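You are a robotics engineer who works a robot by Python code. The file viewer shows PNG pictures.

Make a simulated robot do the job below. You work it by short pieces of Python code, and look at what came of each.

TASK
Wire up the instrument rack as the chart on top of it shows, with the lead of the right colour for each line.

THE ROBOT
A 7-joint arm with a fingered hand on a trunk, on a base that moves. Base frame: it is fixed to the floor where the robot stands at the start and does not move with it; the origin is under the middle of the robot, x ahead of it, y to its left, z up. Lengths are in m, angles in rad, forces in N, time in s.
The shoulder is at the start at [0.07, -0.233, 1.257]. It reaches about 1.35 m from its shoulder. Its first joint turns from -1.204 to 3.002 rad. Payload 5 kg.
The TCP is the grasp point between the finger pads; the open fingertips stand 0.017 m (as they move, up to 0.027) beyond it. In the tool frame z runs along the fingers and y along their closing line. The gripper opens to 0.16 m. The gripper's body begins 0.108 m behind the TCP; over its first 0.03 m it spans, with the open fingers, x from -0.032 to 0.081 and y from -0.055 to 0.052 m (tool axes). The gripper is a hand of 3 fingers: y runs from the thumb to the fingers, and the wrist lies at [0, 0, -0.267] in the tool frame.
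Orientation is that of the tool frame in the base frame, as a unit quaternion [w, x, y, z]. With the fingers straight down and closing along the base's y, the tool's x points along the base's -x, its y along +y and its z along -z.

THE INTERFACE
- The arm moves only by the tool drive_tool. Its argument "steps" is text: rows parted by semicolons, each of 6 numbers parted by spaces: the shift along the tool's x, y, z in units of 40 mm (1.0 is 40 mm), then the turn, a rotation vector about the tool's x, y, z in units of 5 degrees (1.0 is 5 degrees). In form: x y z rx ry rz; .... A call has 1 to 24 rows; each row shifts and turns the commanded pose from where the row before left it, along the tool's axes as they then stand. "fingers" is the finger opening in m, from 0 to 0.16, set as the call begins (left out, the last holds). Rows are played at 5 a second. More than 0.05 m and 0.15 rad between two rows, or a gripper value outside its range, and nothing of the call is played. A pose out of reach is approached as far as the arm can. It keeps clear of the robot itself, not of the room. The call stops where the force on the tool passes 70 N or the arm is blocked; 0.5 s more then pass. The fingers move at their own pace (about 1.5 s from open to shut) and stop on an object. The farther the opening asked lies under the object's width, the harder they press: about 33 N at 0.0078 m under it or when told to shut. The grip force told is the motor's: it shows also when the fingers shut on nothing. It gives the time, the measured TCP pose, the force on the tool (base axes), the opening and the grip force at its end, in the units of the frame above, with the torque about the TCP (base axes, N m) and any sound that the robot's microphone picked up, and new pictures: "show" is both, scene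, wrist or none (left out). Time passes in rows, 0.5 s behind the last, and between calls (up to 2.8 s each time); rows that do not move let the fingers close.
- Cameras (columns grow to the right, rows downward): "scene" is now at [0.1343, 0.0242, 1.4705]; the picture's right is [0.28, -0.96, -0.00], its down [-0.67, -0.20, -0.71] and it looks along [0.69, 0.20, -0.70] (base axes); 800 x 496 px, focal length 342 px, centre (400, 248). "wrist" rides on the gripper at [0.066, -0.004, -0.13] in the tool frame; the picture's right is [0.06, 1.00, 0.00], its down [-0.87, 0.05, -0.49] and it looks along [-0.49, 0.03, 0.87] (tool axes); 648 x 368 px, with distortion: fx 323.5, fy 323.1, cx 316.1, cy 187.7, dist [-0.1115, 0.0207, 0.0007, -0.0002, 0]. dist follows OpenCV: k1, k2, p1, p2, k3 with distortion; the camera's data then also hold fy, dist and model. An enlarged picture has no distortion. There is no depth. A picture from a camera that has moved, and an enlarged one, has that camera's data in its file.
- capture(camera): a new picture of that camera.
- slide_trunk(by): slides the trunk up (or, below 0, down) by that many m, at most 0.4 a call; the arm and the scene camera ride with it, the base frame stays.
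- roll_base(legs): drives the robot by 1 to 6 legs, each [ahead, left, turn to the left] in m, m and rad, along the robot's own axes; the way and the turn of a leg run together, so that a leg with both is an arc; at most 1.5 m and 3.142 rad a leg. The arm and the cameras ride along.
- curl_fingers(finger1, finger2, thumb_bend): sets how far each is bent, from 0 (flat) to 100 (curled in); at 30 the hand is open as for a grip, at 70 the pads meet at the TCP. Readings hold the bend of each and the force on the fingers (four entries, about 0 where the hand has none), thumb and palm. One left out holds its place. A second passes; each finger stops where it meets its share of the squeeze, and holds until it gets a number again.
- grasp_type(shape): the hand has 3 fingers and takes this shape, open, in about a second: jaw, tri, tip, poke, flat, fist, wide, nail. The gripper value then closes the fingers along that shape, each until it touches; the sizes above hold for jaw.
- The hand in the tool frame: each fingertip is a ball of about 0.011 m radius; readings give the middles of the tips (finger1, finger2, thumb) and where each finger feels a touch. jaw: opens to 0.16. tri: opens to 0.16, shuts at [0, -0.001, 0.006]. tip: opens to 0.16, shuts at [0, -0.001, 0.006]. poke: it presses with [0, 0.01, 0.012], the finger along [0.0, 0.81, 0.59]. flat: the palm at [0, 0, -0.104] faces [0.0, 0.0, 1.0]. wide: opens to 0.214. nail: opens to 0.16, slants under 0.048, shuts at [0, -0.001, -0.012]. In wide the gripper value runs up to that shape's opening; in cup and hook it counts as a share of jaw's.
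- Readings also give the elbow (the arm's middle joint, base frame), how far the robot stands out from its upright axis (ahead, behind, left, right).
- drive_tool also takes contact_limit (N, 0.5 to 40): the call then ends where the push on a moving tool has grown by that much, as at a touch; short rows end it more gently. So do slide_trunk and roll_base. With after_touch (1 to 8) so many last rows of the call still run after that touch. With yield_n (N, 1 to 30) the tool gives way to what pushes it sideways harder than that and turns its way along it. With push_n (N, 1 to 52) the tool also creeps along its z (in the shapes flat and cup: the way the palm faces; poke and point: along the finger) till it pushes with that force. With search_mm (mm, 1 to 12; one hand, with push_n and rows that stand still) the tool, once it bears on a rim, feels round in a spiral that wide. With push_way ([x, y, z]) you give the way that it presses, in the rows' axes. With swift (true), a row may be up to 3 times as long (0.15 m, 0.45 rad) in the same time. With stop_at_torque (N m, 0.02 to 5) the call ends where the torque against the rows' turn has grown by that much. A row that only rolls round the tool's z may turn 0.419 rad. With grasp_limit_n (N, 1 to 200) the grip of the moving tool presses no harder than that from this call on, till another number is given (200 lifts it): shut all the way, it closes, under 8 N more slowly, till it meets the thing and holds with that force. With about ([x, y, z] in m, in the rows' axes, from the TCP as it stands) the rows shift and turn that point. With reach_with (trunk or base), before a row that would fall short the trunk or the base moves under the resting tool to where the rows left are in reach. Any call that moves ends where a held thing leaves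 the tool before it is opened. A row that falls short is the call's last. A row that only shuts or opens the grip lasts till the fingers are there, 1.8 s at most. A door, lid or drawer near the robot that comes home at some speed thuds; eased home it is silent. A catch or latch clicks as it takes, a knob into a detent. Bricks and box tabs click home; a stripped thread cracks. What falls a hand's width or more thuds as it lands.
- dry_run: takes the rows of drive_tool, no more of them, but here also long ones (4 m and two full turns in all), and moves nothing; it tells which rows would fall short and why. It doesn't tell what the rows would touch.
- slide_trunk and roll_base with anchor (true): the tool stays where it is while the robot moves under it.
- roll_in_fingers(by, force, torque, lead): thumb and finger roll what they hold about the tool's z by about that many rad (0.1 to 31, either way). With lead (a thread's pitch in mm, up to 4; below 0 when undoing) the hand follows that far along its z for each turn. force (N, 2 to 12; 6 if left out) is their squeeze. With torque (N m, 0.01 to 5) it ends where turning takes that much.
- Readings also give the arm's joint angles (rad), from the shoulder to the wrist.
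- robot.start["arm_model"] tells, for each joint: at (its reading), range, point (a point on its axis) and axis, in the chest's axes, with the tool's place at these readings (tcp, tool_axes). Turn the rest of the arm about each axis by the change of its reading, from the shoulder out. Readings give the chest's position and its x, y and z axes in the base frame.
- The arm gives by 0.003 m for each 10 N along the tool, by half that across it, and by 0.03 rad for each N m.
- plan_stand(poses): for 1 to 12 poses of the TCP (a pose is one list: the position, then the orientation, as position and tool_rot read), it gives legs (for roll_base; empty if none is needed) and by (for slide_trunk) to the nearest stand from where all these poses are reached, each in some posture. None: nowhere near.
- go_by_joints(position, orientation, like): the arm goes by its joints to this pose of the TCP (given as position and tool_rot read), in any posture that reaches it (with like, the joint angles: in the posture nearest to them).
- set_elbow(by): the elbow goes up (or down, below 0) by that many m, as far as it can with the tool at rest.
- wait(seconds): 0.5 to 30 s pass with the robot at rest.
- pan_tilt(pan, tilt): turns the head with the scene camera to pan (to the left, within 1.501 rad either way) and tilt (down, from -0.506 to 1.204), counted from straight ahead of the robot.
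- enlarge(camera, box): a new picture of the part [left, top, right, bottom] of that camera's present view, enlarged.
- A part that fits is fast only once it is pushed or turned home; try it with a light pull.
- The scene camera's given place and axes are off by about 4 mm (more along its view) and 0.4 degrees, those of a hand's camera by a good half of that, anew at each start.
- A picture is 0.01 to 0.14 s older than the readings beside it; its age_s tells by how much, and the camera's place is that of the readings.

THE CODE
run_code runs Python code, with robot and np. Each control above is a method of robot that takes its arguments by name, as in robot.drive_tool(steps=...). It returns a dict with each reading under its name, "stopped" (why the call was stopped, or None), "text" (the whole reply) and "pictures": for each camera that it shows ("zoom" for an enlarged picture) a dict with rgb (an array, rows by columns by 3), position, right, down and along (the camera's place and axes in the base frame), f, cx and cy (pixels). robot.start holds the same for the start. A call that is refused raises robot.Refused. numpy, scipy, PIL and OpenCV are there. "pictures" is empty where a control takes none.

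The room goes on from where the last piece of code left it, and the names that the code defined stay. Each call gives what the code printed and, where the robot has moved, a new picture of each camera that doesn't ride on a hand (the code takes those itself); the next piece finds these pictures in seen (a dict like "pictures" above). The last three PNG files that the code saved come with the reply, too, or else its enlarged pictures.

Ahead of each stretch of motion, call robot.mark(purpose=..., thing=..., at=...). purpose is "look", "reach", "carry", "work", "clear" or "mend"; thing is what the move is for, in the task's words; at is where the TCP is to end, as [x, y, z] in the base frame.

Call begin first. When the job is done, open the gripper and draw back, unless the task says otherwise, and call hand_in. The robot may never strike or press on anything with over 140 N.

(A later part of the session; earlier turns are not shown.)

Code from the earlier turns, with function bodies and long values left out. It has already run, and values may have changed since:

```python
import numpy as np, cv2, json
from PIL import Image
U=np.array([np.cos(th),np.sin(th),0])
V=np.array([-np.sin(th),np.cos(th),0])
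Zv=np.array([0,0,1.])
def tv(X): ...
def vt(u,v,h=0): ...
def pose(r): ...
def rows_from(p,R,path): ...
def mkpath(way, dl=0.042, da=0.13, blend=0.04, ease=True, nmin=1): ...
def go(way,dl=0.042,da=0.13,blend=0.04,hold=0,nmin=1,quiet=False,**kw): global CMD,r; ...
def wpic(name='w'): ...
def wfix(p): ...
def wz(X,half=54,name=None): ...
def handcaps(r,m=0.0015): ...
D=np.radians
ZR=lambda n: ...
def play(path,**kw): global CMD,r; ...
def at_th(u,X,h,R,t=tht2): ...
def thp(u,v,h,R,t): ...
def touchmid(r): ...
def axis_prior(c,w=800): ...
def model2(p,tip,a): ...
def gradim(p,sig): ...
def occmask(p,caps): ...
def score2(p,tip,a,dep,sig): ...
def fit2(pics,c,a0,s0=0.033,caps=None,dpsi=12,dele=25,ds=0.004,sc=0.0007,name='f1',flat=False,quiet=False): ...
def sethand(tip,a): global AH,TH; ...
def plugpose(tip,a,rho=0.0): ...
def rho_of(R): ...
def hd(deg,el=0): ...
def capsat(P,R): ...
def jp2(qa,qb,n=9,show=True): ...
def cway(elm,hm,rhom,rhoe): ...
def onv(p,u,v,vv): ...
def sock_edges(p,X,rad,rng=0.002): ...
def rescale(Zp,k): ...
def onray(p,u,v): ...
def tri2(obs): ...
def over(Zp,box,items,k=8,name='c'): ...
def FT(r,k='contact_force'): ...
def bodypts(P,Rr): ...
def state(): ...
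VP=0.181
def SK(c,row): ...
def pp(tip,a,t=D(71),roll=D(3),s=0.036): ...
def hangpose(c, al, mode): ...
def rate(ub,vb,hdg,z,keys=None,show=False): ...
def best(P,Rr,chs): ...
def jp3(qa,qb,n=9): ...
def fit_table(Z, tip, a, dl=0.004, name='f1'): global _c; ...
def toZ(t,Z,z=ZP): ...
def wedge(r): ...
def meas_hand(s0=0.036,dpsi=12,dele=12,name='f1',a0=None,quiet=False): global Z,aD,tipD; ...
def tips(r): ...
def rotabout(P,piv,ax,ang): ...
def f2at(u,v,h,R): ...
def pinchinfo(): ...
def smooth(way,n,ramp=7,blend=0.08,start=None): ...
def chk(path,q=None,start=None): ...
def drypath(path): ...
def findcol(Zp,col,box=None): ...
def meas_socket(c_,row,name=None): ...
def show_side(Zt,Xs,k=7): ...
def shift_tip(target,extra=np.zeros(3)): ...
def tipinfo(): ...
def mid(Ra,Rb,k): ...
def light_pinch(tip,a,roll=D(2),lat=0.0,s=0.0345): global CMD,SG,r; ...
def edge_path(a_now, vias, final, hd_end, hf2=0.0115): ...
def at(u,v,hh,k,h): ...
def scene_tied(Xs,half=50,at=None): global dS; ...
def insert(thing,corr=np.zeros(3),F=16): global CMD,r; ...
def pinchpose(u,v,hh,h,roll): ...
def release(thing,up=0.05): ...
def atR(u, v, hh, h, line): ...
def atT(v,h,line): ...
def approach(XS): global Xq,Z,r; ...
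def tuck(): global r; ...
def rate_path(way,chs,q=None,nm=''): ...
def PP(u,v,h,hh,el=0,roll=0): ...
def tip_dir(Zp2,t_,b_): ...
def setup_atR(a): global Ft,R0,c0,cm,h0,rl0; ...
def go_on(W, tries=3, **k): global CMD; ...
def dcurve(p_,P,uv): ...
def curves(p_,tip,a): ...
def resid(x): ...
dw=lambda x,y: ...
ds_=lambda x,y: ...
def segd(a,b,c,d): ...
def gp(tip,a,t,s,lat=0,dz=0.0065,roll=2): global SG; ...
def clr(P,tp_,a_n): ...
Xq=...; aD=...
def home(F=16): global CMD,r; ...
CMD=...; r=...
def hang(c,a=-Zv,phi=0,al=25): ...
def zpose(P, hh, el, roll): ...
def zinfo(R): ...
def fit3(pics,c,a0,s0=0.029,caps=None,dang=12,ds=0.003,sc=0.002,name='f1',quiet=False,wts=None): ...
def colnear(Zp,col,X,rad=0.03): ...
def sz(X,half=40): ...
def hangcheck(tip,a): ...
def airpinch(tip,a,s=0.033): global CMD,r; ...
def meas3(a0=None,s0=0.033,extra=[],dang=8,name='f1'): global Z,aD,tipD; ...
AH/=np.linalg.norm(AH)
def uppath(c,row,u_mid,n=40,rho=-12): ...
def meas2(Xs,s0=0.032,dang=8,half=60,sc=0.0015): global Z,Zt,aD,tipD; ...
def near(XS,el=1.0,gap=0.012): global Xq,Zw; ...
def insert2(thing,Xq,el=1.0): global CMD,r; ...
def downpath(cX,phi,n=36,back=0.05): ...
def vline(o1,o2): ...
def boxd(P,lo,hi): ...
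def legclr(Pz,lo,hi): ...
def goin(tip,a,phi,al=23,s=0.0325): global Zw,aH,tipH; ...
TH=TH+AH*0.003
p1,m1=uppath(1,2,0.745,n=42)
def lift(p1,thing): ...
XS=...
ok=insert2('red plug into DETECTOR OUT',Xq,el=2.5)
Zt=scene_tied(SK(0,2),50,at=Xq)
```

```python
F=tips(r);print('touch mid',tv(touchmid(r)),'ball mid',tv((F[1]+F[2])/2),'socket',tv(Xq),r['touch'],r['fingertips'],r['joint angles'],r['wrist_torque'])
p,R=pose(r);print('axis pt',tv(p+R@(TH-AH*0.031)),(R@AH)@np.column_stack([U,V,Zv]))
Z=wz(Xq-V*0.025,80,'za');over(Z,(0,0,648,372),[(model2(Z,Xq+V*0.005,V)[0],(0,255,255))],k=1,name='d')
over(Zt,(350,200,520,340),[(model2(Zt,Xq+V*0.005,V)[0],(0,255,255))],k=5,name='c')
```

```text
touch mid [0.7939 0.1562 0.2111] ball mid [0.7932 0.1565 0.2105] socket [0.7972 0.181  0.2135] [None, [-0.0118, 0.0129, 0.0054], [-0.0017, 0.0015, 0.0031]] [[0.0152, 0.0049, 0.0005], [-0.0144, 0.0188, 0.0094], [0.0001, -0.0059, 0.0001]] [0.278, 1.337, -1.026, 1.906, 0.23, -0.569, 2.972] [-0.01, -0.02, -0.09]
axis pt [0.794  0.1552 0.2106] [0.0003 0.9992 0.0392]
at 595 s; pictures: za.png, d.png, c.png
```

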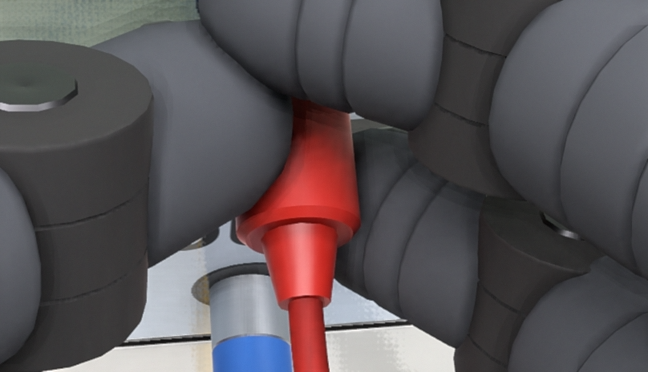

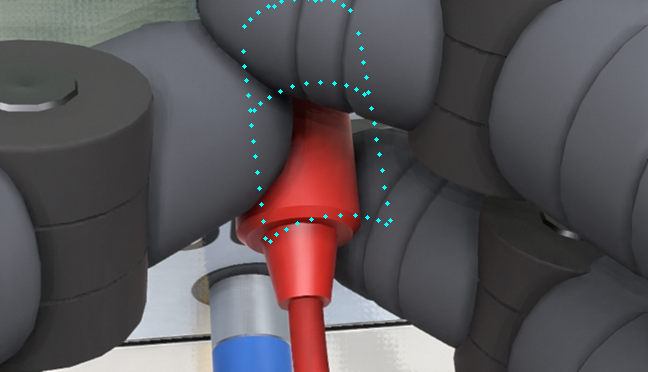

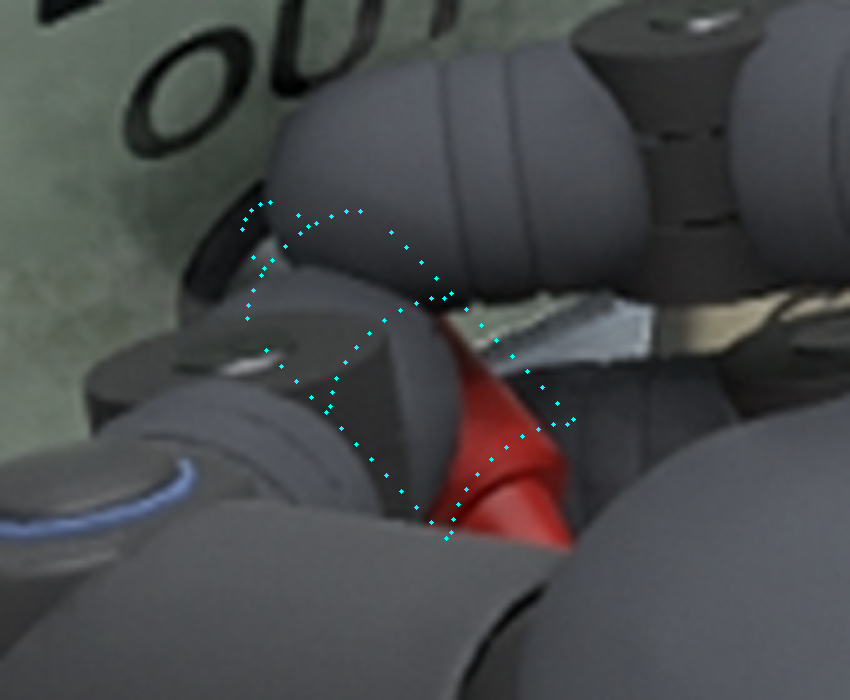

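```python
def recentre(Xq,F=16):
    global r,CMD
    d=tv(Xq)-tv(touchmid(r));path=mkpath([CMD,(CMD[0]+U*d[0]+Zv*d[2],CMD[1])],0.0014,0.02,ease=False)
    r=robot.drive_tool(steps='; '.join(rows_from(*CMD,path+[path[-1]])),push_n=8,push_way=[float(x) for x in CMD[1].T@V]);CMD=(pose(r)[0],CMD[1]);print(FT(r),tv(touchmid(r)),r['finger forces'],r['stopped'],r.get('heard'))
    return home(F)
ok=recentre(Xq);print(ok,tv(touchmid(r)))
Zt=scene_tied(SK(0,2),50,at=Xq);over(Zt,(350,200,520,340),[(model2(Zt,Xq+V*0.009,V)[0],(0,255,255))],k=5,name='c')
```

```text
[-3.3 -6.2  0.2] [0.7965 0.1596 0.2145] [0.1, 13.8, 0.1, 0.0, 20.2, 0.0] None snap
tip [0.7984 0.1899 0.2143] F [ -2.4 -15.4   0.3] ff [15.3, 13.4, 0.0, 0.0, 23.4, 0.1]  None 1.177
tip [0.7984 0.1885 0.2163] F [-2.8  7.1 -0.1] ff [0.0, 12.0, 0.0, 0.0, 20.0, 0.0]  None 1.177
True [0.7958 0.16   0.2158]
scene tie [-0.2  0.1  0.2] 0.0107 48
at 599 s; pictures: scene, zs.png, c.png
```

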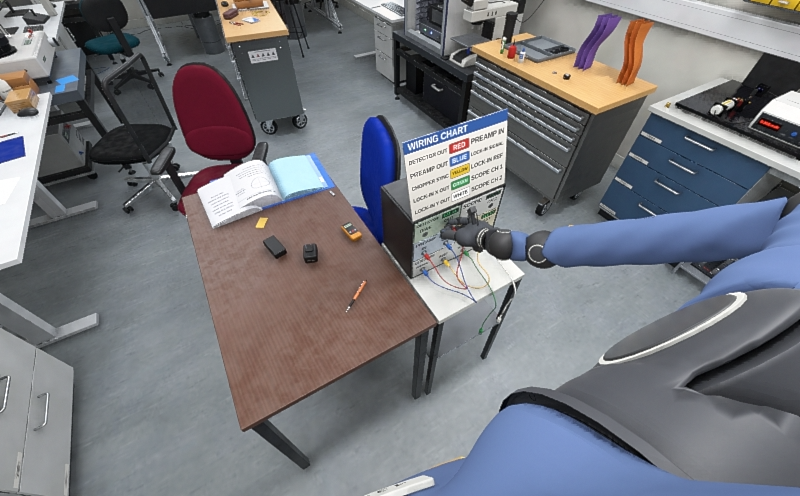

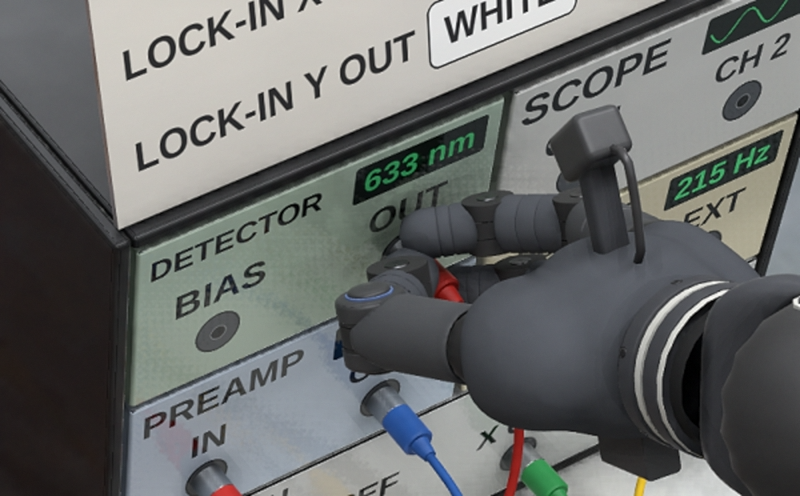

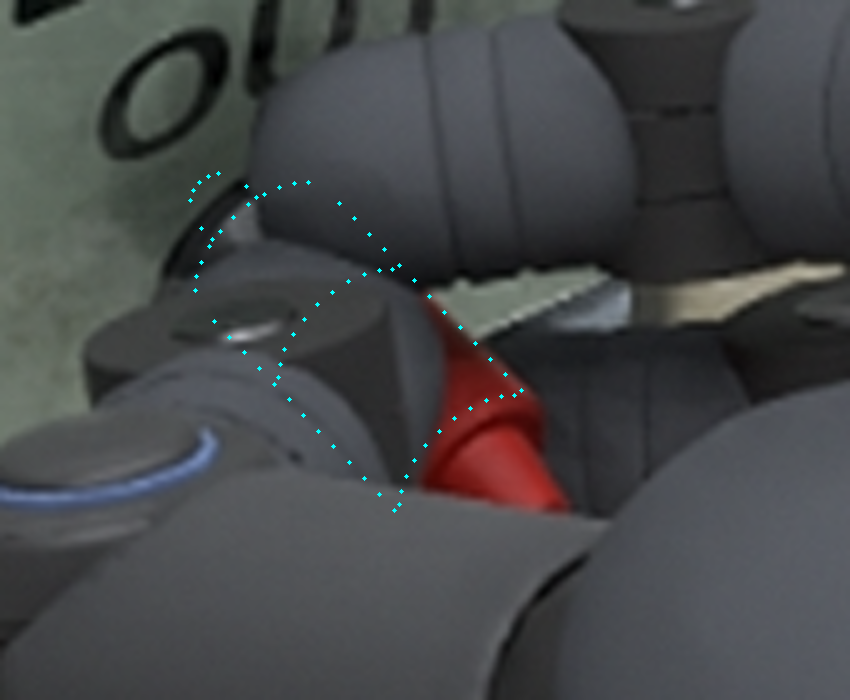

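```python
X0=vt(0.878,-0.019,-0.27);Zt=sz(X0,40);x,y=colnear(Zt,'g',X0,0.04);cG=onv(Zt,x,y,-0.019);print(tv(cG))
release('red plug in DETECTOR OUT',up=0.04)
p1,m1=downpath(cG,10,n=40);print(m1);chk(p1)
print(np.array([tv(P) for P,Rr in p1[::4]]).round(2))
if m1<1 and drypath(p1):
    robot.mark(purpose='reach',thing='free green plug',at=[float(x) for x in hang(cG,phi=10)[0]])
    play(p1[:20],fingers=0.036);play(p1[20:]+[p1[-1]]*2);w=wpic('w')
    Zw=wz(cG,70);Zt=sz(cG,40);X,res=tri2([(Zw,*colnear(Zw,'g',cG)),(Zt,*colnear(Zt,'g',cG))]);print(tv(X),np.round(res,2))
    Zw=wz(X-Zv*0.006,60);tipH,aH=fit3([Zw,Zt],X,-Zv,s0=0.03,caps=handcaps(r,-0.001),dang=18,ds=0.004,sc=0.002)
```

```text
[ 0.8786 -0.019  -0.2734]
{'time': 601.7, 'stopped': None, 'position': [1.1743, -0.272, 1.003], 'tool_rot': [-0.258, 0.754, 0.448, 0.406], 'contact_force': [-0.7, -0.2, -0.6], 'wrist_torque': [-0.04, 0.0, 0.04], 'width': 0.0317, 'finger_force': 0.1, 'fingertips': [[0.0151, 0.0259, 0.0054], [-0.0145, 0.0275, 0.0061], [0.0005, -0.0276, 0.0052]], 'finger forces': [0.0, 0.0, 0.1, 0.0, 0.0, 0.0], 'joint angles': [0.194, 1.48, -1.035, 2.049, 0.335, -0.588, 2.986], 'robot x, y, heading': [0.3857, -0.6676, 1.177], 'trunk travel left (down, up)': [-0.932, 0.008]}
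EXTRA {"joints allow a turn about the tool's z of": [0.0, -5.934]}
0.7133392115713654
  max err 0.0000 min marg 0.02 end q [ 0.19  0.93 -1.23  1.06 -0.02 -0.17 -0.51]
[[ 0.79  0.1   0.26]
 [ 0.8   0.05  0.26]
 [ 0.81 -0.03  0.26]
 [ 0.82 -0.08  0.21]
 [ 0.83 -0.1   0.14]
 [ 0.85 -0.12  0.06]
 [ 0.86 -0.14 -0.01]
 [ 0.87 -0.14 -0.08]
 [ 0.87 -0.12 -0.15]
 [ 0.88 -0.09 -0.23]]
  dry: every row is in reach
{'time': 606.3, 'stopped': None, 'position': [1.145, -0.4941, 0.8214], 'tool_rot': [0.098, 0.071, 0.92, 0.373], 'contact_force': [0.5, -0.6, -0.5], 'wrist_torque': [-0.01, 0.05, -0.03], 'width': 0.0358, 'finger_force': 0.1, 'fingertips': [[0.0146, 0.0283, 0.0057], [-0.0143, 0.0276, 0.007], [0.0002, -0.0304, 0.0044]], 'finger forces': [0.1, 0.0, 0.0, 0.1, 0.0, 0.0], 'joint angles': [-0.061, 1.496, -1.234, 1.881, 0.538, -0.283, 1.131], 'robot x, y, heading': [0.3857, -0.6676, 1.177], 'trunk travel left (down, up)': [-0.932, 0.008]}
EXTRA {"joints allow a turn about the tool's z of": [1.745, -4.014]}
{'time': 610.7, 'stopped': None, 'position': [1.1947, -0.4716, 0.4755], 'tool_rot': [0.205, -0.658, 0.721, 0.063], 'contact_force': [0.0, -0.3, -0.6], 'wrist_torque': [-0.02, -0.01, 0.0], 'width': 0.0358, 'finger_force': 0.0, 'fingertips': [[0.0146, 0.0283, 0.0057], [-0.0143, 0.0276, 0.007], [0.0002, -0.0304, 0.0044]], 'finger forces': [0.1, 0.1, 0.0, 0.1, 0.0, 0.0], 'joint angles': [0.265, 0.962, -1.403, 1.086, 0.037, -0.18, -0.414], 'robot x, y, heading': [0.3857, -0.6676, 1.177], 'trunk travel left (down, up)': [-0.926, 0.014]}
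EXTRA {'mean force': [0.11, -0.14, -0.13], "joints allow a turn about the tool's z of": [6.283, -3.142]}
[ 0.8774 -0.0191 -0.2722] [0.85 0.85]
fit3 tip [ 0.8767 -0.0215 -0.2987] body [ 0.8769 -0.0199 -0.2697] a(u,v,z) [-0.006 -0.056 -0.998] n 124 res 0.43
at 611 s; pictures: scene, w.png, f1.png
```

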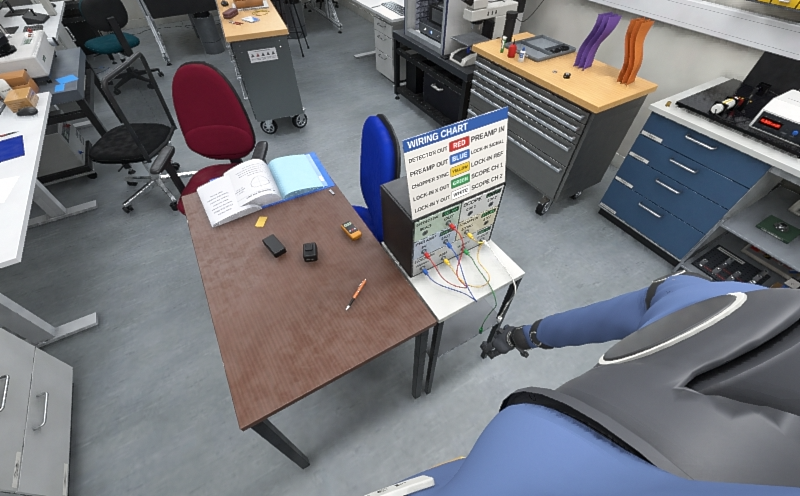

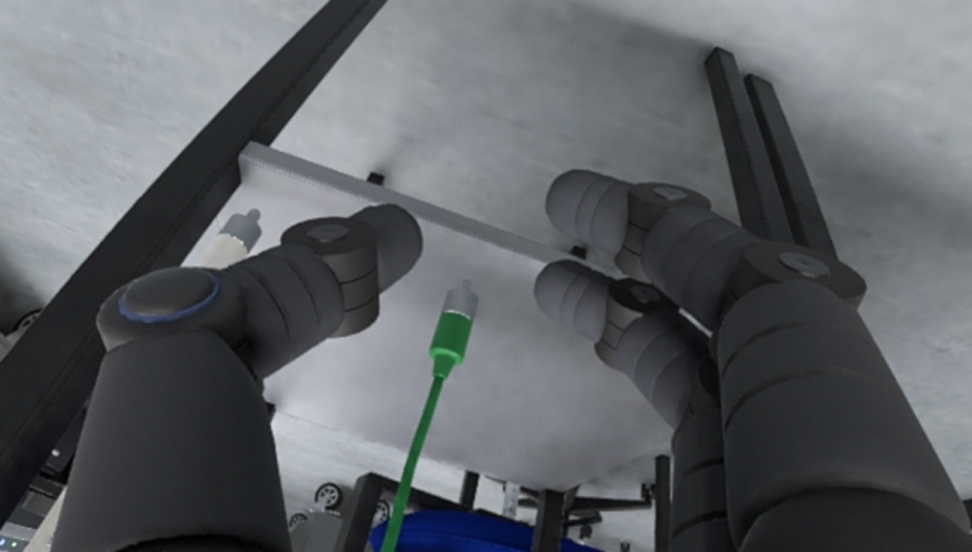

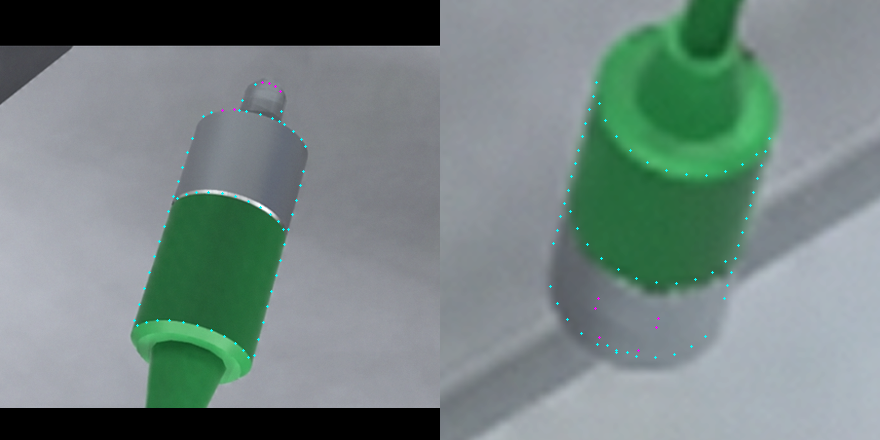

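```python
def goin(tip,a,phi,al=23,s=0.0325):
    global Zw,tipH,aH
    H=hang(tip-a*s,a,phi=phi,al=al);off=CMD[0]-pose(r)[0];eo=-V*np.cos(D(phi))-U*np.sin(D(phi));eo-=(eo@a)*a;eo/=np.linalg.norm(eo)
    way=[(H[0]+off+eo*0.02,H[1]),(H[0]+off,H[1])]
    if not drypath(mkpath([CMD]+way,0.018,0.1,0.01)):return
    go(way,dl=0.014,da=0.1,blend=0.01,hold=2,fingers=0.024,quiet=True);print(r['stopped'],FT(r),r['finger forces'])
    Zw=wz(tip-a*0.024,66);tipH,aH=fit3([Zw],tip-a*0.029,a,caps=handcaps(r,-0.001),dang=8,ds=0.003,sc=0.0025);hangcheck(tipH,aH)
t1=tipH.copy();goin(tipH,aH,10,al=23)
t2=tipH.copy();Zw=wz(tipH-aH*0.024,66);tipH,aH=fit3([Zw],tipH-aH*0.029,aH,caps=handcaps(r,-0.001),dang=6,ds=0.003,sc=0.0025,name='f2');print((tipH-t2)*1e3,(tipH-t1)*1e3)
if np.linalg.norm(tipH-t2)<0.0012 and np.linalg.norm(tipH-t1)<0.005:
    ok=airpinch(tipH,aH,s=0.033);print(ok)
    if ok:meas3(aH,s0=0.035,dang=14)
w=wpic('w')
```

```text
dry: every row is in reach
None [-0.5  0.  -0.1] [0.0, 0.0, 0.0, 0.0, 0.0, 0.1]
fit3 tip [ 0.8766 -0.0193 -0.2997] body [ 0.8767 -0.017  -0.2708] a(u,v,z) [-0.004 -0.082 -0.997] n 63 res 0.41
pinch mid: s 34.6 along-line -1.8 across -3.2 | tip dist 48.4
fit3 tip [ 0.8766 -0.0193 -0.2997] body [ 0.8767 -0.0169 -0.2708] a(u,v,z) [-0.004 -0.082 -0.997] n 62 res 0.43
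[ 0.0084  0.0138 -0.0332] [ 0.7146  2.0367 -1.0314]
pinch mid: s 33.9 along-line 1.5 across -0.8 | tip dist 34.2
bend [66.0, 69.0, 69.0] f2 [ 0.8601 -0.0119 -0.2694] th [ 0.8895 -0.0209 -0.2676] forces [0.0, 13.0, 0.0, 0.0, 12.7, 0.0] [-0.2 -1.1 -0.4]
  touches [None, array([ 0.8675, -0.0148, -0.2681]), array([ 0.8802, -0.0199, -0.2677])]
  wedge 8  touch dist 0.0137 tip dist 0.0308
bend [66.0, 67.0, 71.0] f2 [ 0.8555 -0.0126 -0.2714] th [ 0.8837 -0.0227 -0.2662] forces [0.1, 17.9, 0.0, 0.0, 16.5, 0.0] [-0.1  0.7  0.8]
  touches [None, array([ 0.8624, -0.0165, -0.2691]), array([ 0.8759, -0.023 , -0.2675])]
  wedge 15  touch dist 0.0150 tip dist 0.0304
True
fit3 tip [ 0.8724 -0.0258 -0.2996] body [ 0.8676 -0.0205 -0.2716] a(u,v,z) [ 0.167 -0.184 -0.969] n 46 res 0.66
in hand mm [10.0537  9.2697 31.5926] [0.5091 0.0266 0.8603] angle to z 30.7
s 32.1 half wedge 15 nail s 5.9
at 615 s; pictures: scene, f2.png, f1.png, w.png
```

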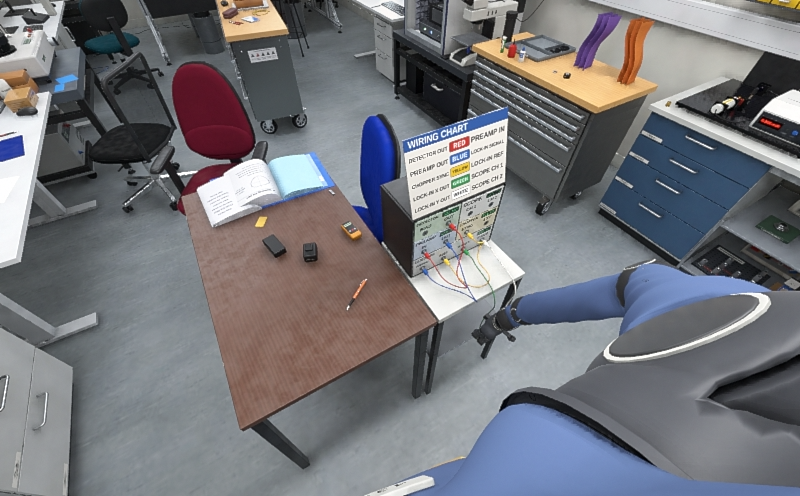

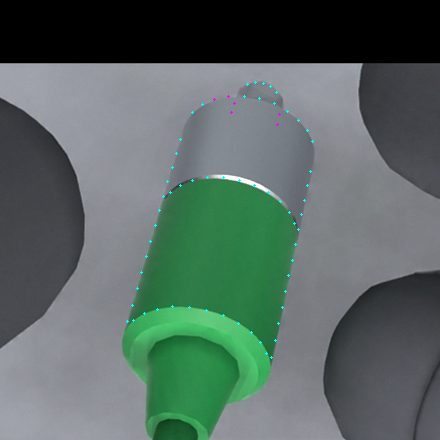

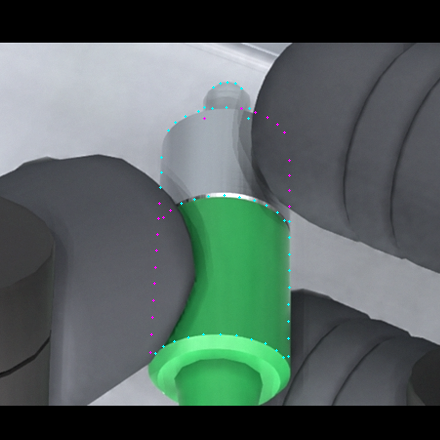

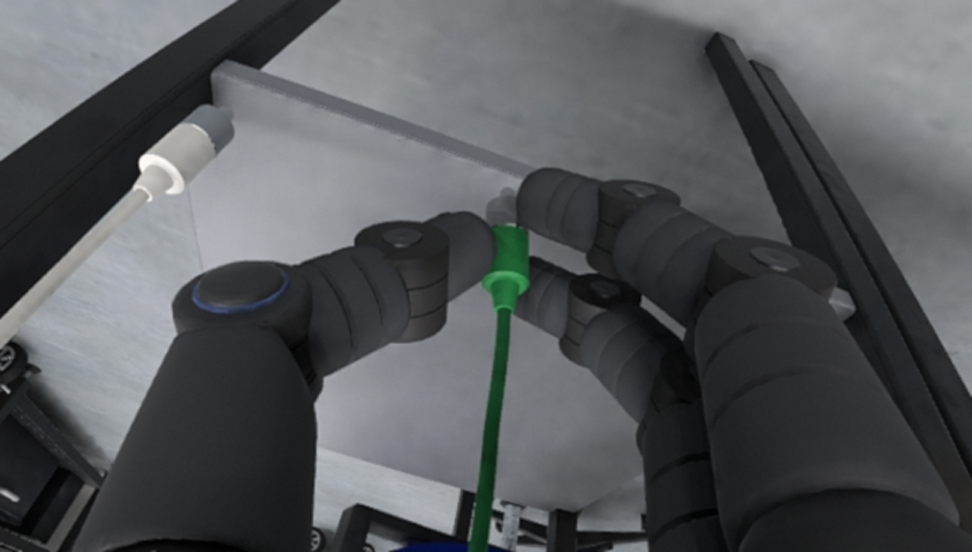

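```python
for i in range(3):
    r=robot.wait(seconds=0.7);print(np.round(wedge(r),4),r['finger forces'])
TH1=TH.copy();meas3(aD,s0=0.033,dang=6);print((TH-TH1)*1e3)
```

```text
[9.9562 0.0142 0.0304] [0.0, 17.9, 0.1, 0.0, 16.5, 0.0]
[16.7308  0.0128  0.0304] [0.1, 17.8, 0.0, 0.1, 16.5, 0.0]
[12.2886  0.0143  0.0304] [0.1, 17.9, 0.0, 0.0, 16.5, 0.1]
fit3 tip [ 0.8724 -0.0257 -0.2998] body [ 0.8675 -0.0204 -0.2717] a(u,v,z) [ 0.168 -0.185 -0.968] n 46 res 0.53
in hand mm [10.0186  9.2966 31.7425] [0.5104 0.0261 0.8596] angle to z 30.7
s 31.9 half wedge 12 nail s 6.0
[-0.0351  0.0269  0.1499]
at 617 s; pictures: scene, f1.png
```

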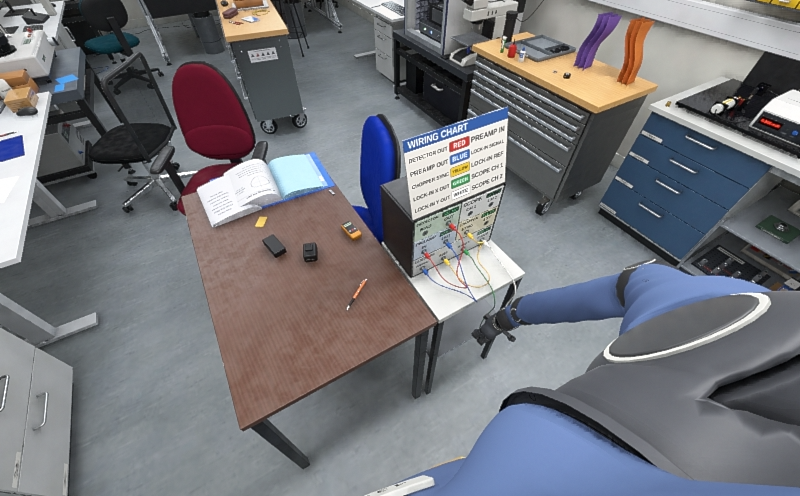

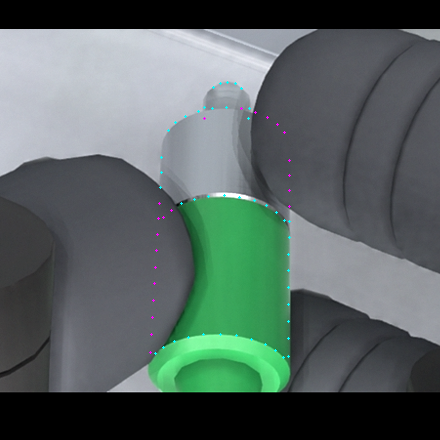

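```python
p1,m1=uppath(2,2,0.885,n=44);print(m1);chk(p1)
if m1<1 and drypath(p1):
    ok=lift(p1,'green plug to SCOPE CH 1');w=wpic('w')
    if ok:XS=meas_socket(2,2);meas2(XS,s0=0.032,dang=10)
```

```text
0.5949338164583969
  max err 0.0000 min marg 0.33 end q [-0.01  1.46 -0.87  1.87  0.4  -0.42  2.67]
  dry: every row is in reach
{'time': 622.1, 'stopped': None, 'position': [1.1854, -0.5063, 0.7839], 'tool_rot': [0.023, 0.042, 0.897, 0.44], 'contact_force': [-0.3, 0.0, -0.4], 'wrist_torque': [0.0, 0.02, 0.03], 'width': 0.0161, 'finger_force': 17.1, 'fingertips': [[0.0153, 0.0202, 0.0062], [-0.0152, 0.0182, 0.0084], [0.0001, -0.0072, 0.0018]], 'finger forces': [0.1, 17.4, 0.0, 0.0, 16.4, 0.1], 'joint angles': [-0.213, 1.424, -1.082, 1.63, 0.586, 0.106, 1.211], 'robot x, y, heading': [0.3857, -0.6676, 1.177], 'trunk travel left (down, up)': [-0.926, 0.014]}
EXTRA {'touch': [None, [-0.0106, 0.0124, 0.0057], [-0.0022, 0.001, 0.003]], "joints allow a turn about the tool's z of": [1.745, -4.189]}
[-0.3 -0.1 -0.4]
{'time': 626.9, 'stopped': None, 'position': [1.2519, -0.3029, 0.9598], 'tool_rot': [-0.192, 0.669, 0.551, 0.461], 'contact_force': [0.1, -0.1, 0.0], 'wrist_torque': [0.02, 0.0, 0.01], 'width': 0.0156, 'finger_force': 16.6, 'fingertips': [[0.0153, 0.0202, 0.0062], [-0.0152, 0.0182, 0.0084], [0.0001, -0.0072, 0.0018]], 'finger forces': [0.0, 17.5, 0.0, 0.0, 16.3, 0.0], 'joint angles': [-0.063, 1.459, -0.824, 1.883, 0.405, -0.422, 2.667], 'robot x, y, heading': [0.3857, -0.6676, 1.177], 'trunk travel left (down, up)': [-0.926, 0.014]}
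EXTRA {'mean force': [-0.25, 0.44, -0.38], 'touch': [None, [-0.0098, 0.0124, 0.0054], [-0.0023, 0.0016, 0.0028]], "joints allow a turn about the tool's z of": [0.349, -5.585]}
tip [0.8858 0.1286 0.215 ] F [ 0.1 -0.1  0. ] ff [0.0, 17.5, 0.0, 0.0, 16.3, 0.0]  None 1.177
socket (2, 2) [0.885  0.181  0.2141] rad 0.01025 n 48 vs grid mm [-1.   0.   0.3]
scene tie [-1.6  0.6  0.3] 0.01066 48
fit3 tip [0.8844 0.1261 0.22  ] body [0.8841 0.0971 0.2196] a(u,v,z) [0.009 1.    0.014] n 86 res 0.58
in hand mm [13.1551  9.1483 26.9027] [0.5221 0.0359 0.8521] angle to z 31.6
head 89.5 el 0.8 s 29.5 half wedge 15 nail s 3.1 socket-tip [ 0.6 54.9 -5.9]
at 627 s; pictures: scene, w.png, zs.png, f1.png
```

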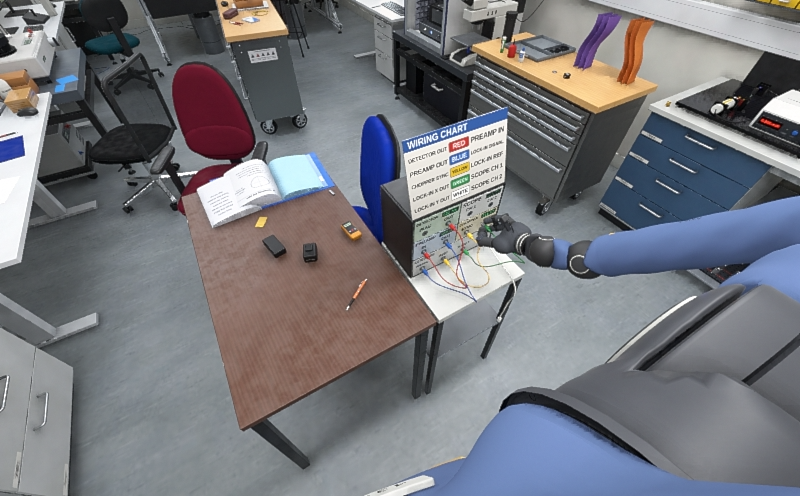

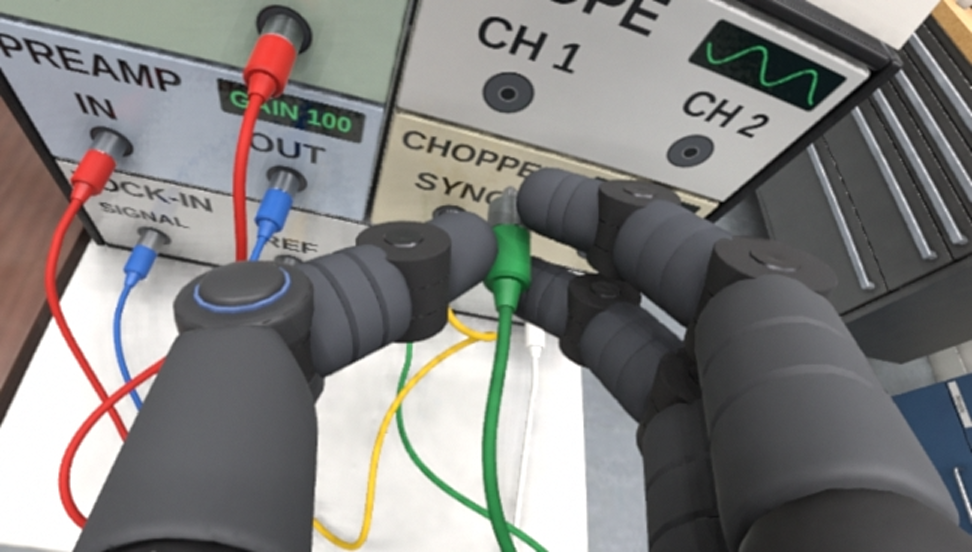

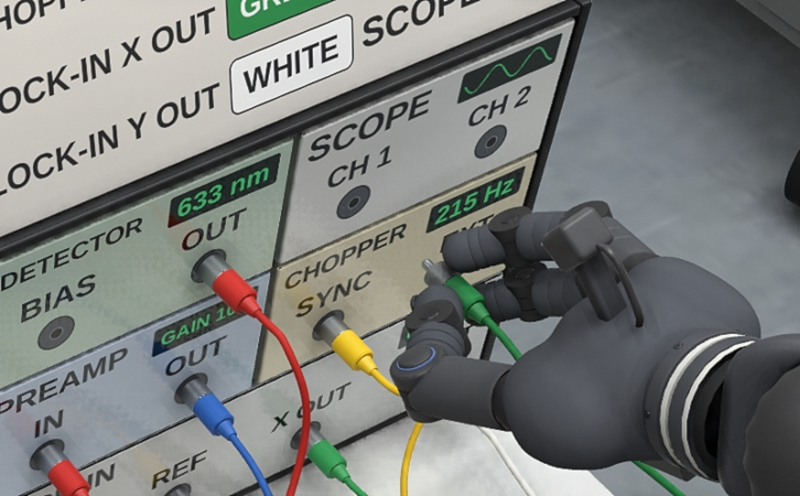

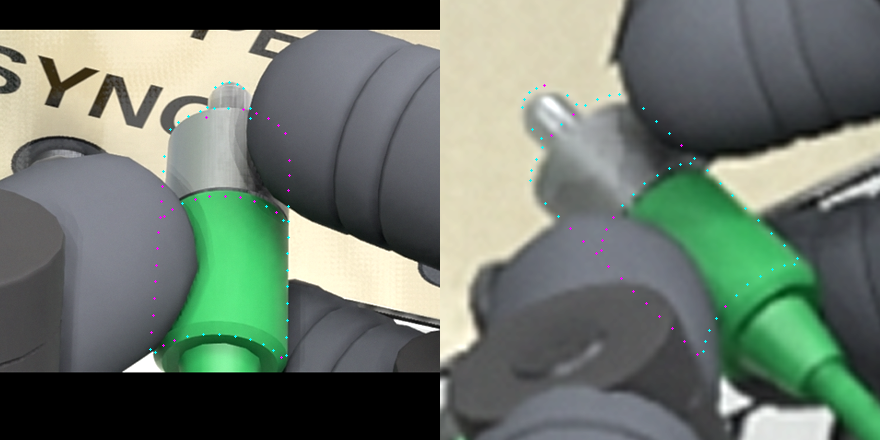

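```python
near(XS,el=1)
```

```text
dry: every row is in reach
tip [0.885  0.1686 0.2144] F [-0.3 -0.4 -0.3] ff [0.0, 17.4, 0.0, 0.0, 16.2, 0.0]  None 1.177
socket now [0.8856 0.181  0.2145] 0.010203835199571132 45
scene tie [ 0.4 -0.1  0.5] 0.01066 48
fit3 tip [0.8857 0.1688 0.2137] body [0.8859 0.1398 0.213 ] a(u,v,z) [-0.007  1.     0.024] n 84 res 0.53
in hand mm [12.5107  9.6318 27.4778] [0.5277 0.0333 0.8487] angle to z 31.9
head 90.4 el 1.4 s 30.0 half wedge 18 nail s 3.2 socket-tip [-0.1 12.2  0.8]
at 628 s; pictures: scene, za.png, zs.png, f1.png
```

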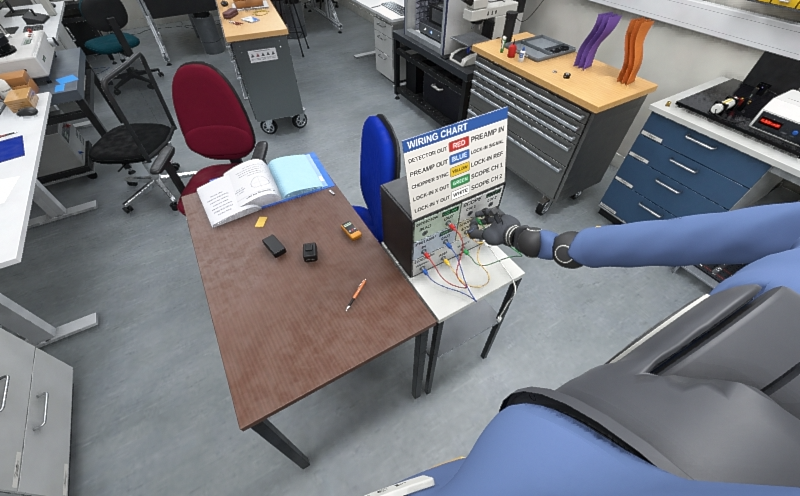

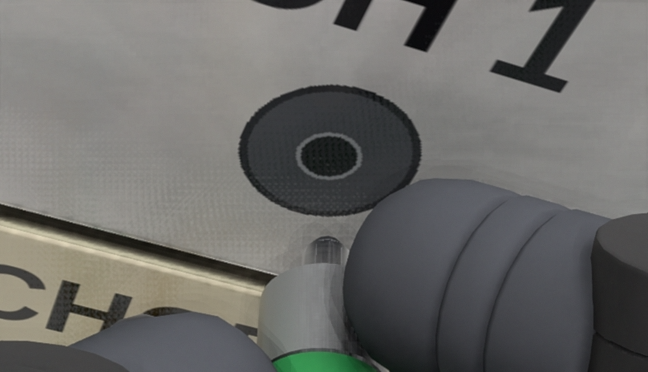

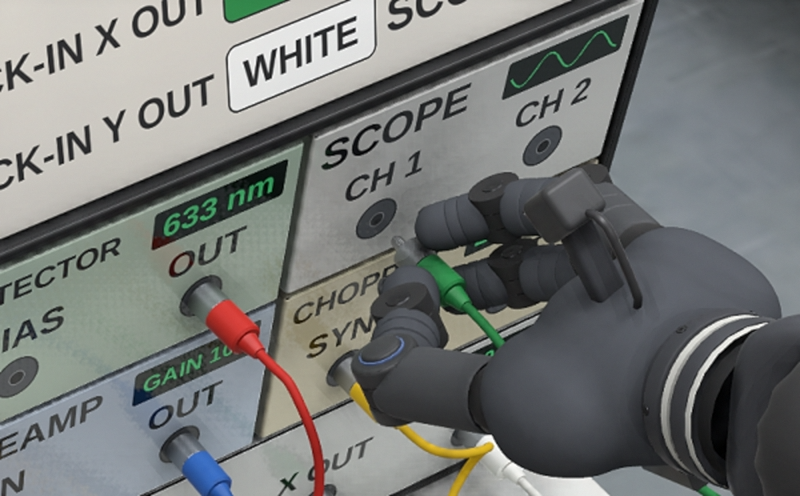

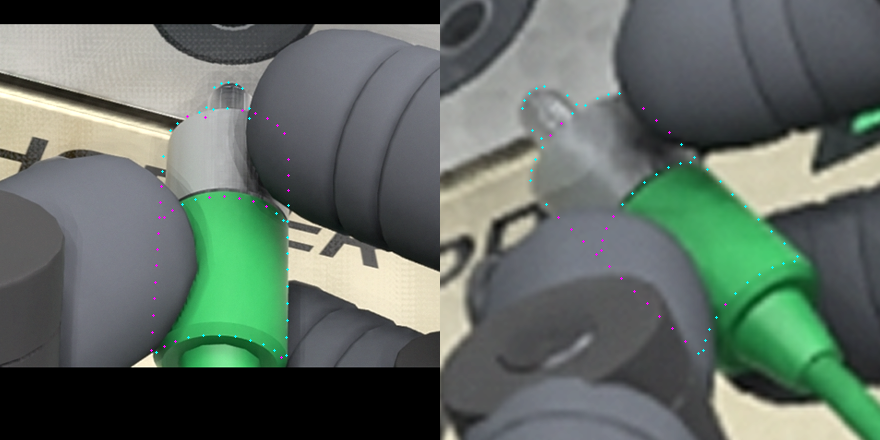

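```python
def insert3(thing,Xq,el=0.5):
    global r,CMD
    p,R=pose(r);off=CMD[0]-p;tip=p+R@TH;a=R@AH;d=tv(Xq)-tv(tip);gap=d[1]
    ax=np.cross(a,hd(90,el));ang=np.arcsin(np.linalg.norm(ax));P0,R0=rotabout(CMD,tip+off,ax/np.linalg.norm(ax),ang) if ang>D(1) else CMD
    P0=P0+U*d[0]+Zv*d[2];assert np.hypot(d[0],d[2])<0.006 and ang<D(8)
    robot.mark(purpose='work',thing=thing,at=[float(x) for x in P0+V*(gap+0.009)])
    go([(P0+V*max(0.002,gap-0.008),R0),(P0+V*(gap+0.0075),R0)],dl=0.004,da=0.03,blend=0,contact_limit=5,quiet=True);tipinfo()
    snap=r.get('heard')=='snap';p,R=pose(r)
    if not snap and tv(p+R@TH)[1]<VP+0.001:print('not in the hole');return False
    d=tv(Xq)-tv(p+R@TH);d[1]=0;d=np.clip(d+[0,0,0.0005],-0.002,0.002)
    st=rows_from(*CMD,[(CMD[0]+(U*d[0]+Zv*d[2])*k_,CMD[1]) for k_ in (0.5,1)])
    r=robot.drive_tool(steps='; '.join(st)+'; '+ZR(5),push_n=15,push_way=[float(x) for x in CMD[1].T@V]);CMD=(pose(r)[0],CMD[1]);tipinfo()
    snap|=r.get('heard')=='snap'
    if not snap:print('no snap');return False
    r=robot.drive_tool(steps=ZR(5),push_n=3,push_way=[float(x) for x in CMD[1].T@(-V)]);CMD=(pose(r)[0],CMD[1]);tipinfo();return True
tuck();ok=insert3('green plug into SCOPE CH 1',Xq);print(ok,tv(touchmid(r)))
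Zt=scene_tied(SK(3,2),50,at=Xq);over(Zt,(350,200,520,340),[(model2(Zt,Xq+V*0.009,V)[0],(0,255,255))],k=5,name='c')
```

```text
[[0.0144, 0.004, 0.0012], [-0.0152, 0.0182, 0.0084], [0.0001, -0.0072, 0.0018]] [0.0, 16.7, 0.1, 0.1, 18.0, 0.0]
tip [0.8861 0.1837 0.214 ] F [-1.6 -1.5  0.1] ff [0.0, 15.3, 0.0, 0.0, 18.6, 0.0]  stopped in row 6: the force on the tool changed by as much as was asked; the commanded pose now lies on the row's line, as far along as the tool got 1.177
tip [0.8857 0.1901 0.216 ] F [ -0.6 -11.6  -2. ] ff [0.1, 17.8, 0.0, 0.0, 20.9, 0.1] snap None 1.177
tip [0.8858 0.1895 0.2169] F [ 0.1  4.9 -1.8] ff [0.0, 15.1, 0.0, 0.1, 17.1, 0.1]  None 1.177
True [0.8847 0.1601 0.213 ]
scene tie [ 0.9 -0.3  0.6] 0.01191 21
at 634 s; pictures: scene, zs.png, c.png
```

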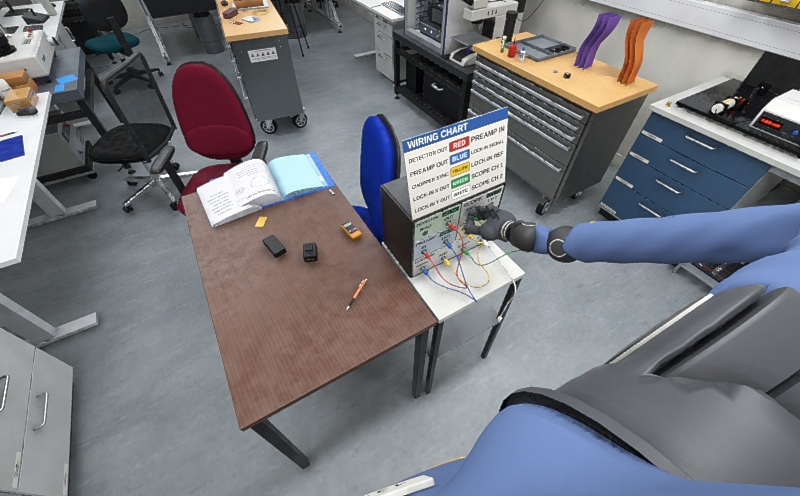

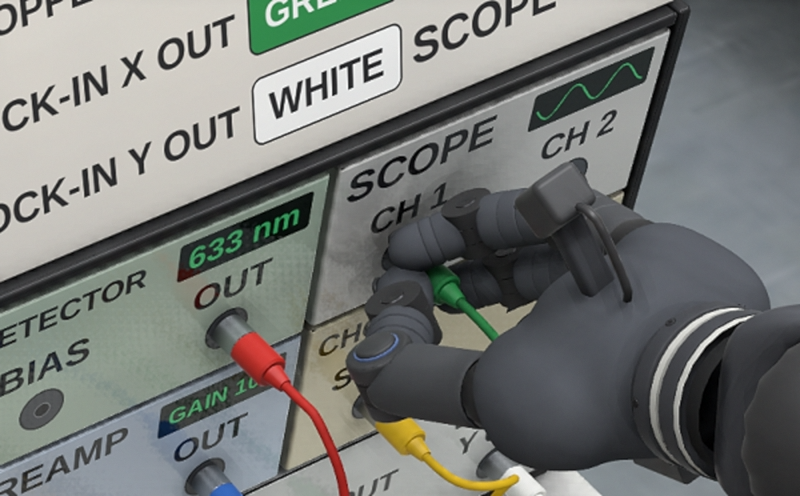

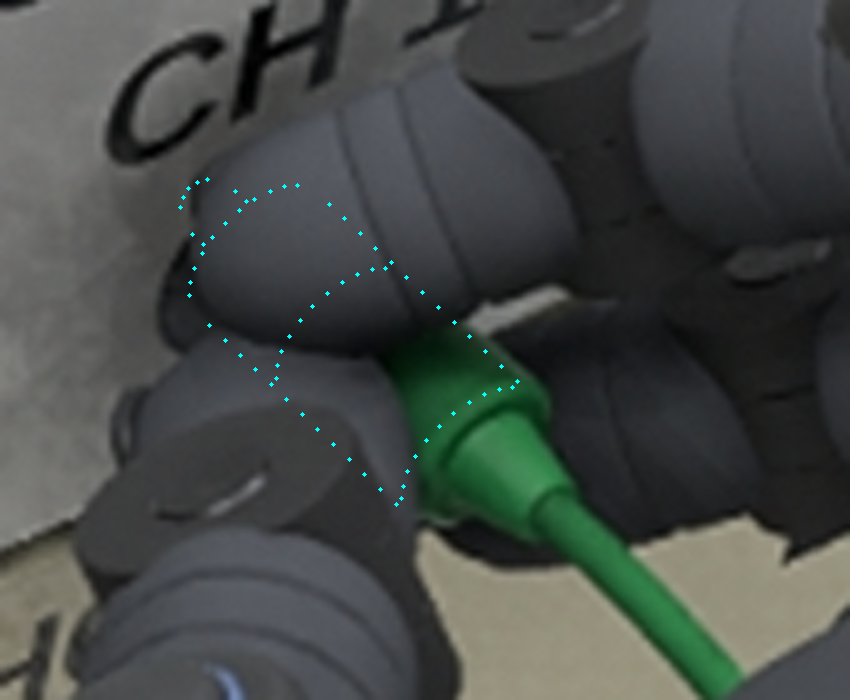

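```python
X0=vt(0.976,-0.018,-0.27);Zt=sz(X0,40);x,y=colnear(Zt,'w',X0,0.02);cW=onv(Zt,x,y,-0.018);print(tv(cW));Image.fromarray(Zt['rgb']).save('zs.png')
if np.linalg.norm(cW-X0)>0.02:cW=X0
release('green plug in SCOPE CH 1',up=0.04)
p1,m1=downpath(cW-U*0.022,28,n=40,back=0.048);print(m1);chk(p1)
print(np.array([tv(P) for P,Rr in p1[::4]]).round(2))
if m1<1 and drypath(p1):
    robot.mark(purpose='reach',thing='free white plug',at=[float(x) for x in hang(cW,phi=28)[0]])
    play(p1[:20],fingers=0.036);play(p1[20:]+[p1[-1]]*2);w=wpic('w')
```

```text
[ 0.9815 -0.018  -0.2754]
{'time': 637.0, 'stopped': None, 'position': [1.2521, -0.3039, 0.9958], 'tool_rot': [-0.193, 0.665, 0.554, 0.462], 'contact_force': [1.0, 0.2, -0.2], 'wrist_torque': [-0.02, -0.04, -0.01], 'width': 0.0312, 'finger_force': 0.0, 'fingertips': [[0.0157, 0.0274, 0.007], [-0.0152, 0.0272, 0.0063], [0.0001, -0.0269, 0.0047]], 'finger forces': [0.1, 0.1, 0.0, 0.0, 0.0, 0.0], 'joint angles': [-0.051, 1.527, -0.831, 1.934, 0.403, -0.436, 2.702], 'robot x, y, heading': [0.3857, -0.6676, 1.177], 'trunk travel left (down, up)': [-0.926, 0.014]}
EXTRA {"joints allow a turn about the tool's z of": [0.175, -5.585]}
0.6122255218848187
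  max err 0.0000 min marg 0.31 end q [ 0.21  0.92 -1.21  0.96 -0.06 -0.22 -0.25]
[[ 0.88  0.1   0.26]
 [ 0.89  0.03  0.25]
 [ 0.9  -0.06  0.24]
 [ 0.91 -0.09  0.17]
 [ 0.92 -0.11  0.11]
 [ 0.93 -0.13  0.04]
 [ 0.94 -0.15 -0.03]
 [ 0.95 -0.13 -0.09]
 [ 0.95 -0.11 -0.16]
 [ 0.96 -0.09 -0.24]]
  dry: every row is in reach
{'time': 641.6, 'stopped': None, 'position': [1.2197, -0.5276, 0.794], 'tool_rot': [0.131, 0.073, 0.928, 0.341], 'contact_force': [0.4, 1.3, -0.7], 'wrist_torque': [0.0, -0.04, -0.03], 'width': 0.0359, 'finger_force': 0.1, 'fingertips': [[0.0149, 0.0288, 0.007], [-0.0143, 0.0287, 0.0058], [0.0002, -0.0298, 0.0044]], 'finger forces': [0.0, 0.0, 0.0, 0.1, 0.1, 0.0], 'joint angles': [-0.253, 1.497, -1.014, 1.772, 0.463, -0.264, 1.166], 'robot x, y, heading': [0.3857, -0.6676, 1.177], 'trunk travel left (down, up)': [-0.926, 0.014]}
EXTRA {"joints allow a turn about the tool's z of": [1.745, -4.189]}
{'time': 646.3, 'stopped': None, 'position': [1.2655, -0.4947, 0.472], 'tool_rot': [0.215, -0.536, 0.816, 0.031], 'contact_force': [0.2, -0.1, 0.0], 'wrist_torque': [0.02, -0.02, -0.02], 'width': 0.0359, 'finger_force': 0.0, 'fingertips': [[0.0149, 0.0288, 0.007], [-0.0143, 0.0287, 0.0058], [0.0002, -0.0298, 0.0044]], 'finger forces': [0.0, 0.0, 0.0, 0.0, 0.0, 0.1], 'joint angles': [0.199, 0.927, -1.208, 0.97, -0.051, -0.22, -0.244], 'robot x, y, heading': [0.3857, -0.6676, 1.177], 'trunk travel left (down, up)': [-0.926, 0.014]}
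EXTRA {'mean force': [-0.26, -0.31, -0.1], "joints allow a turn about the tool's z of": [6.283, -3.491]}
at 646 s; pictures: scene, zs.png, w.png
```

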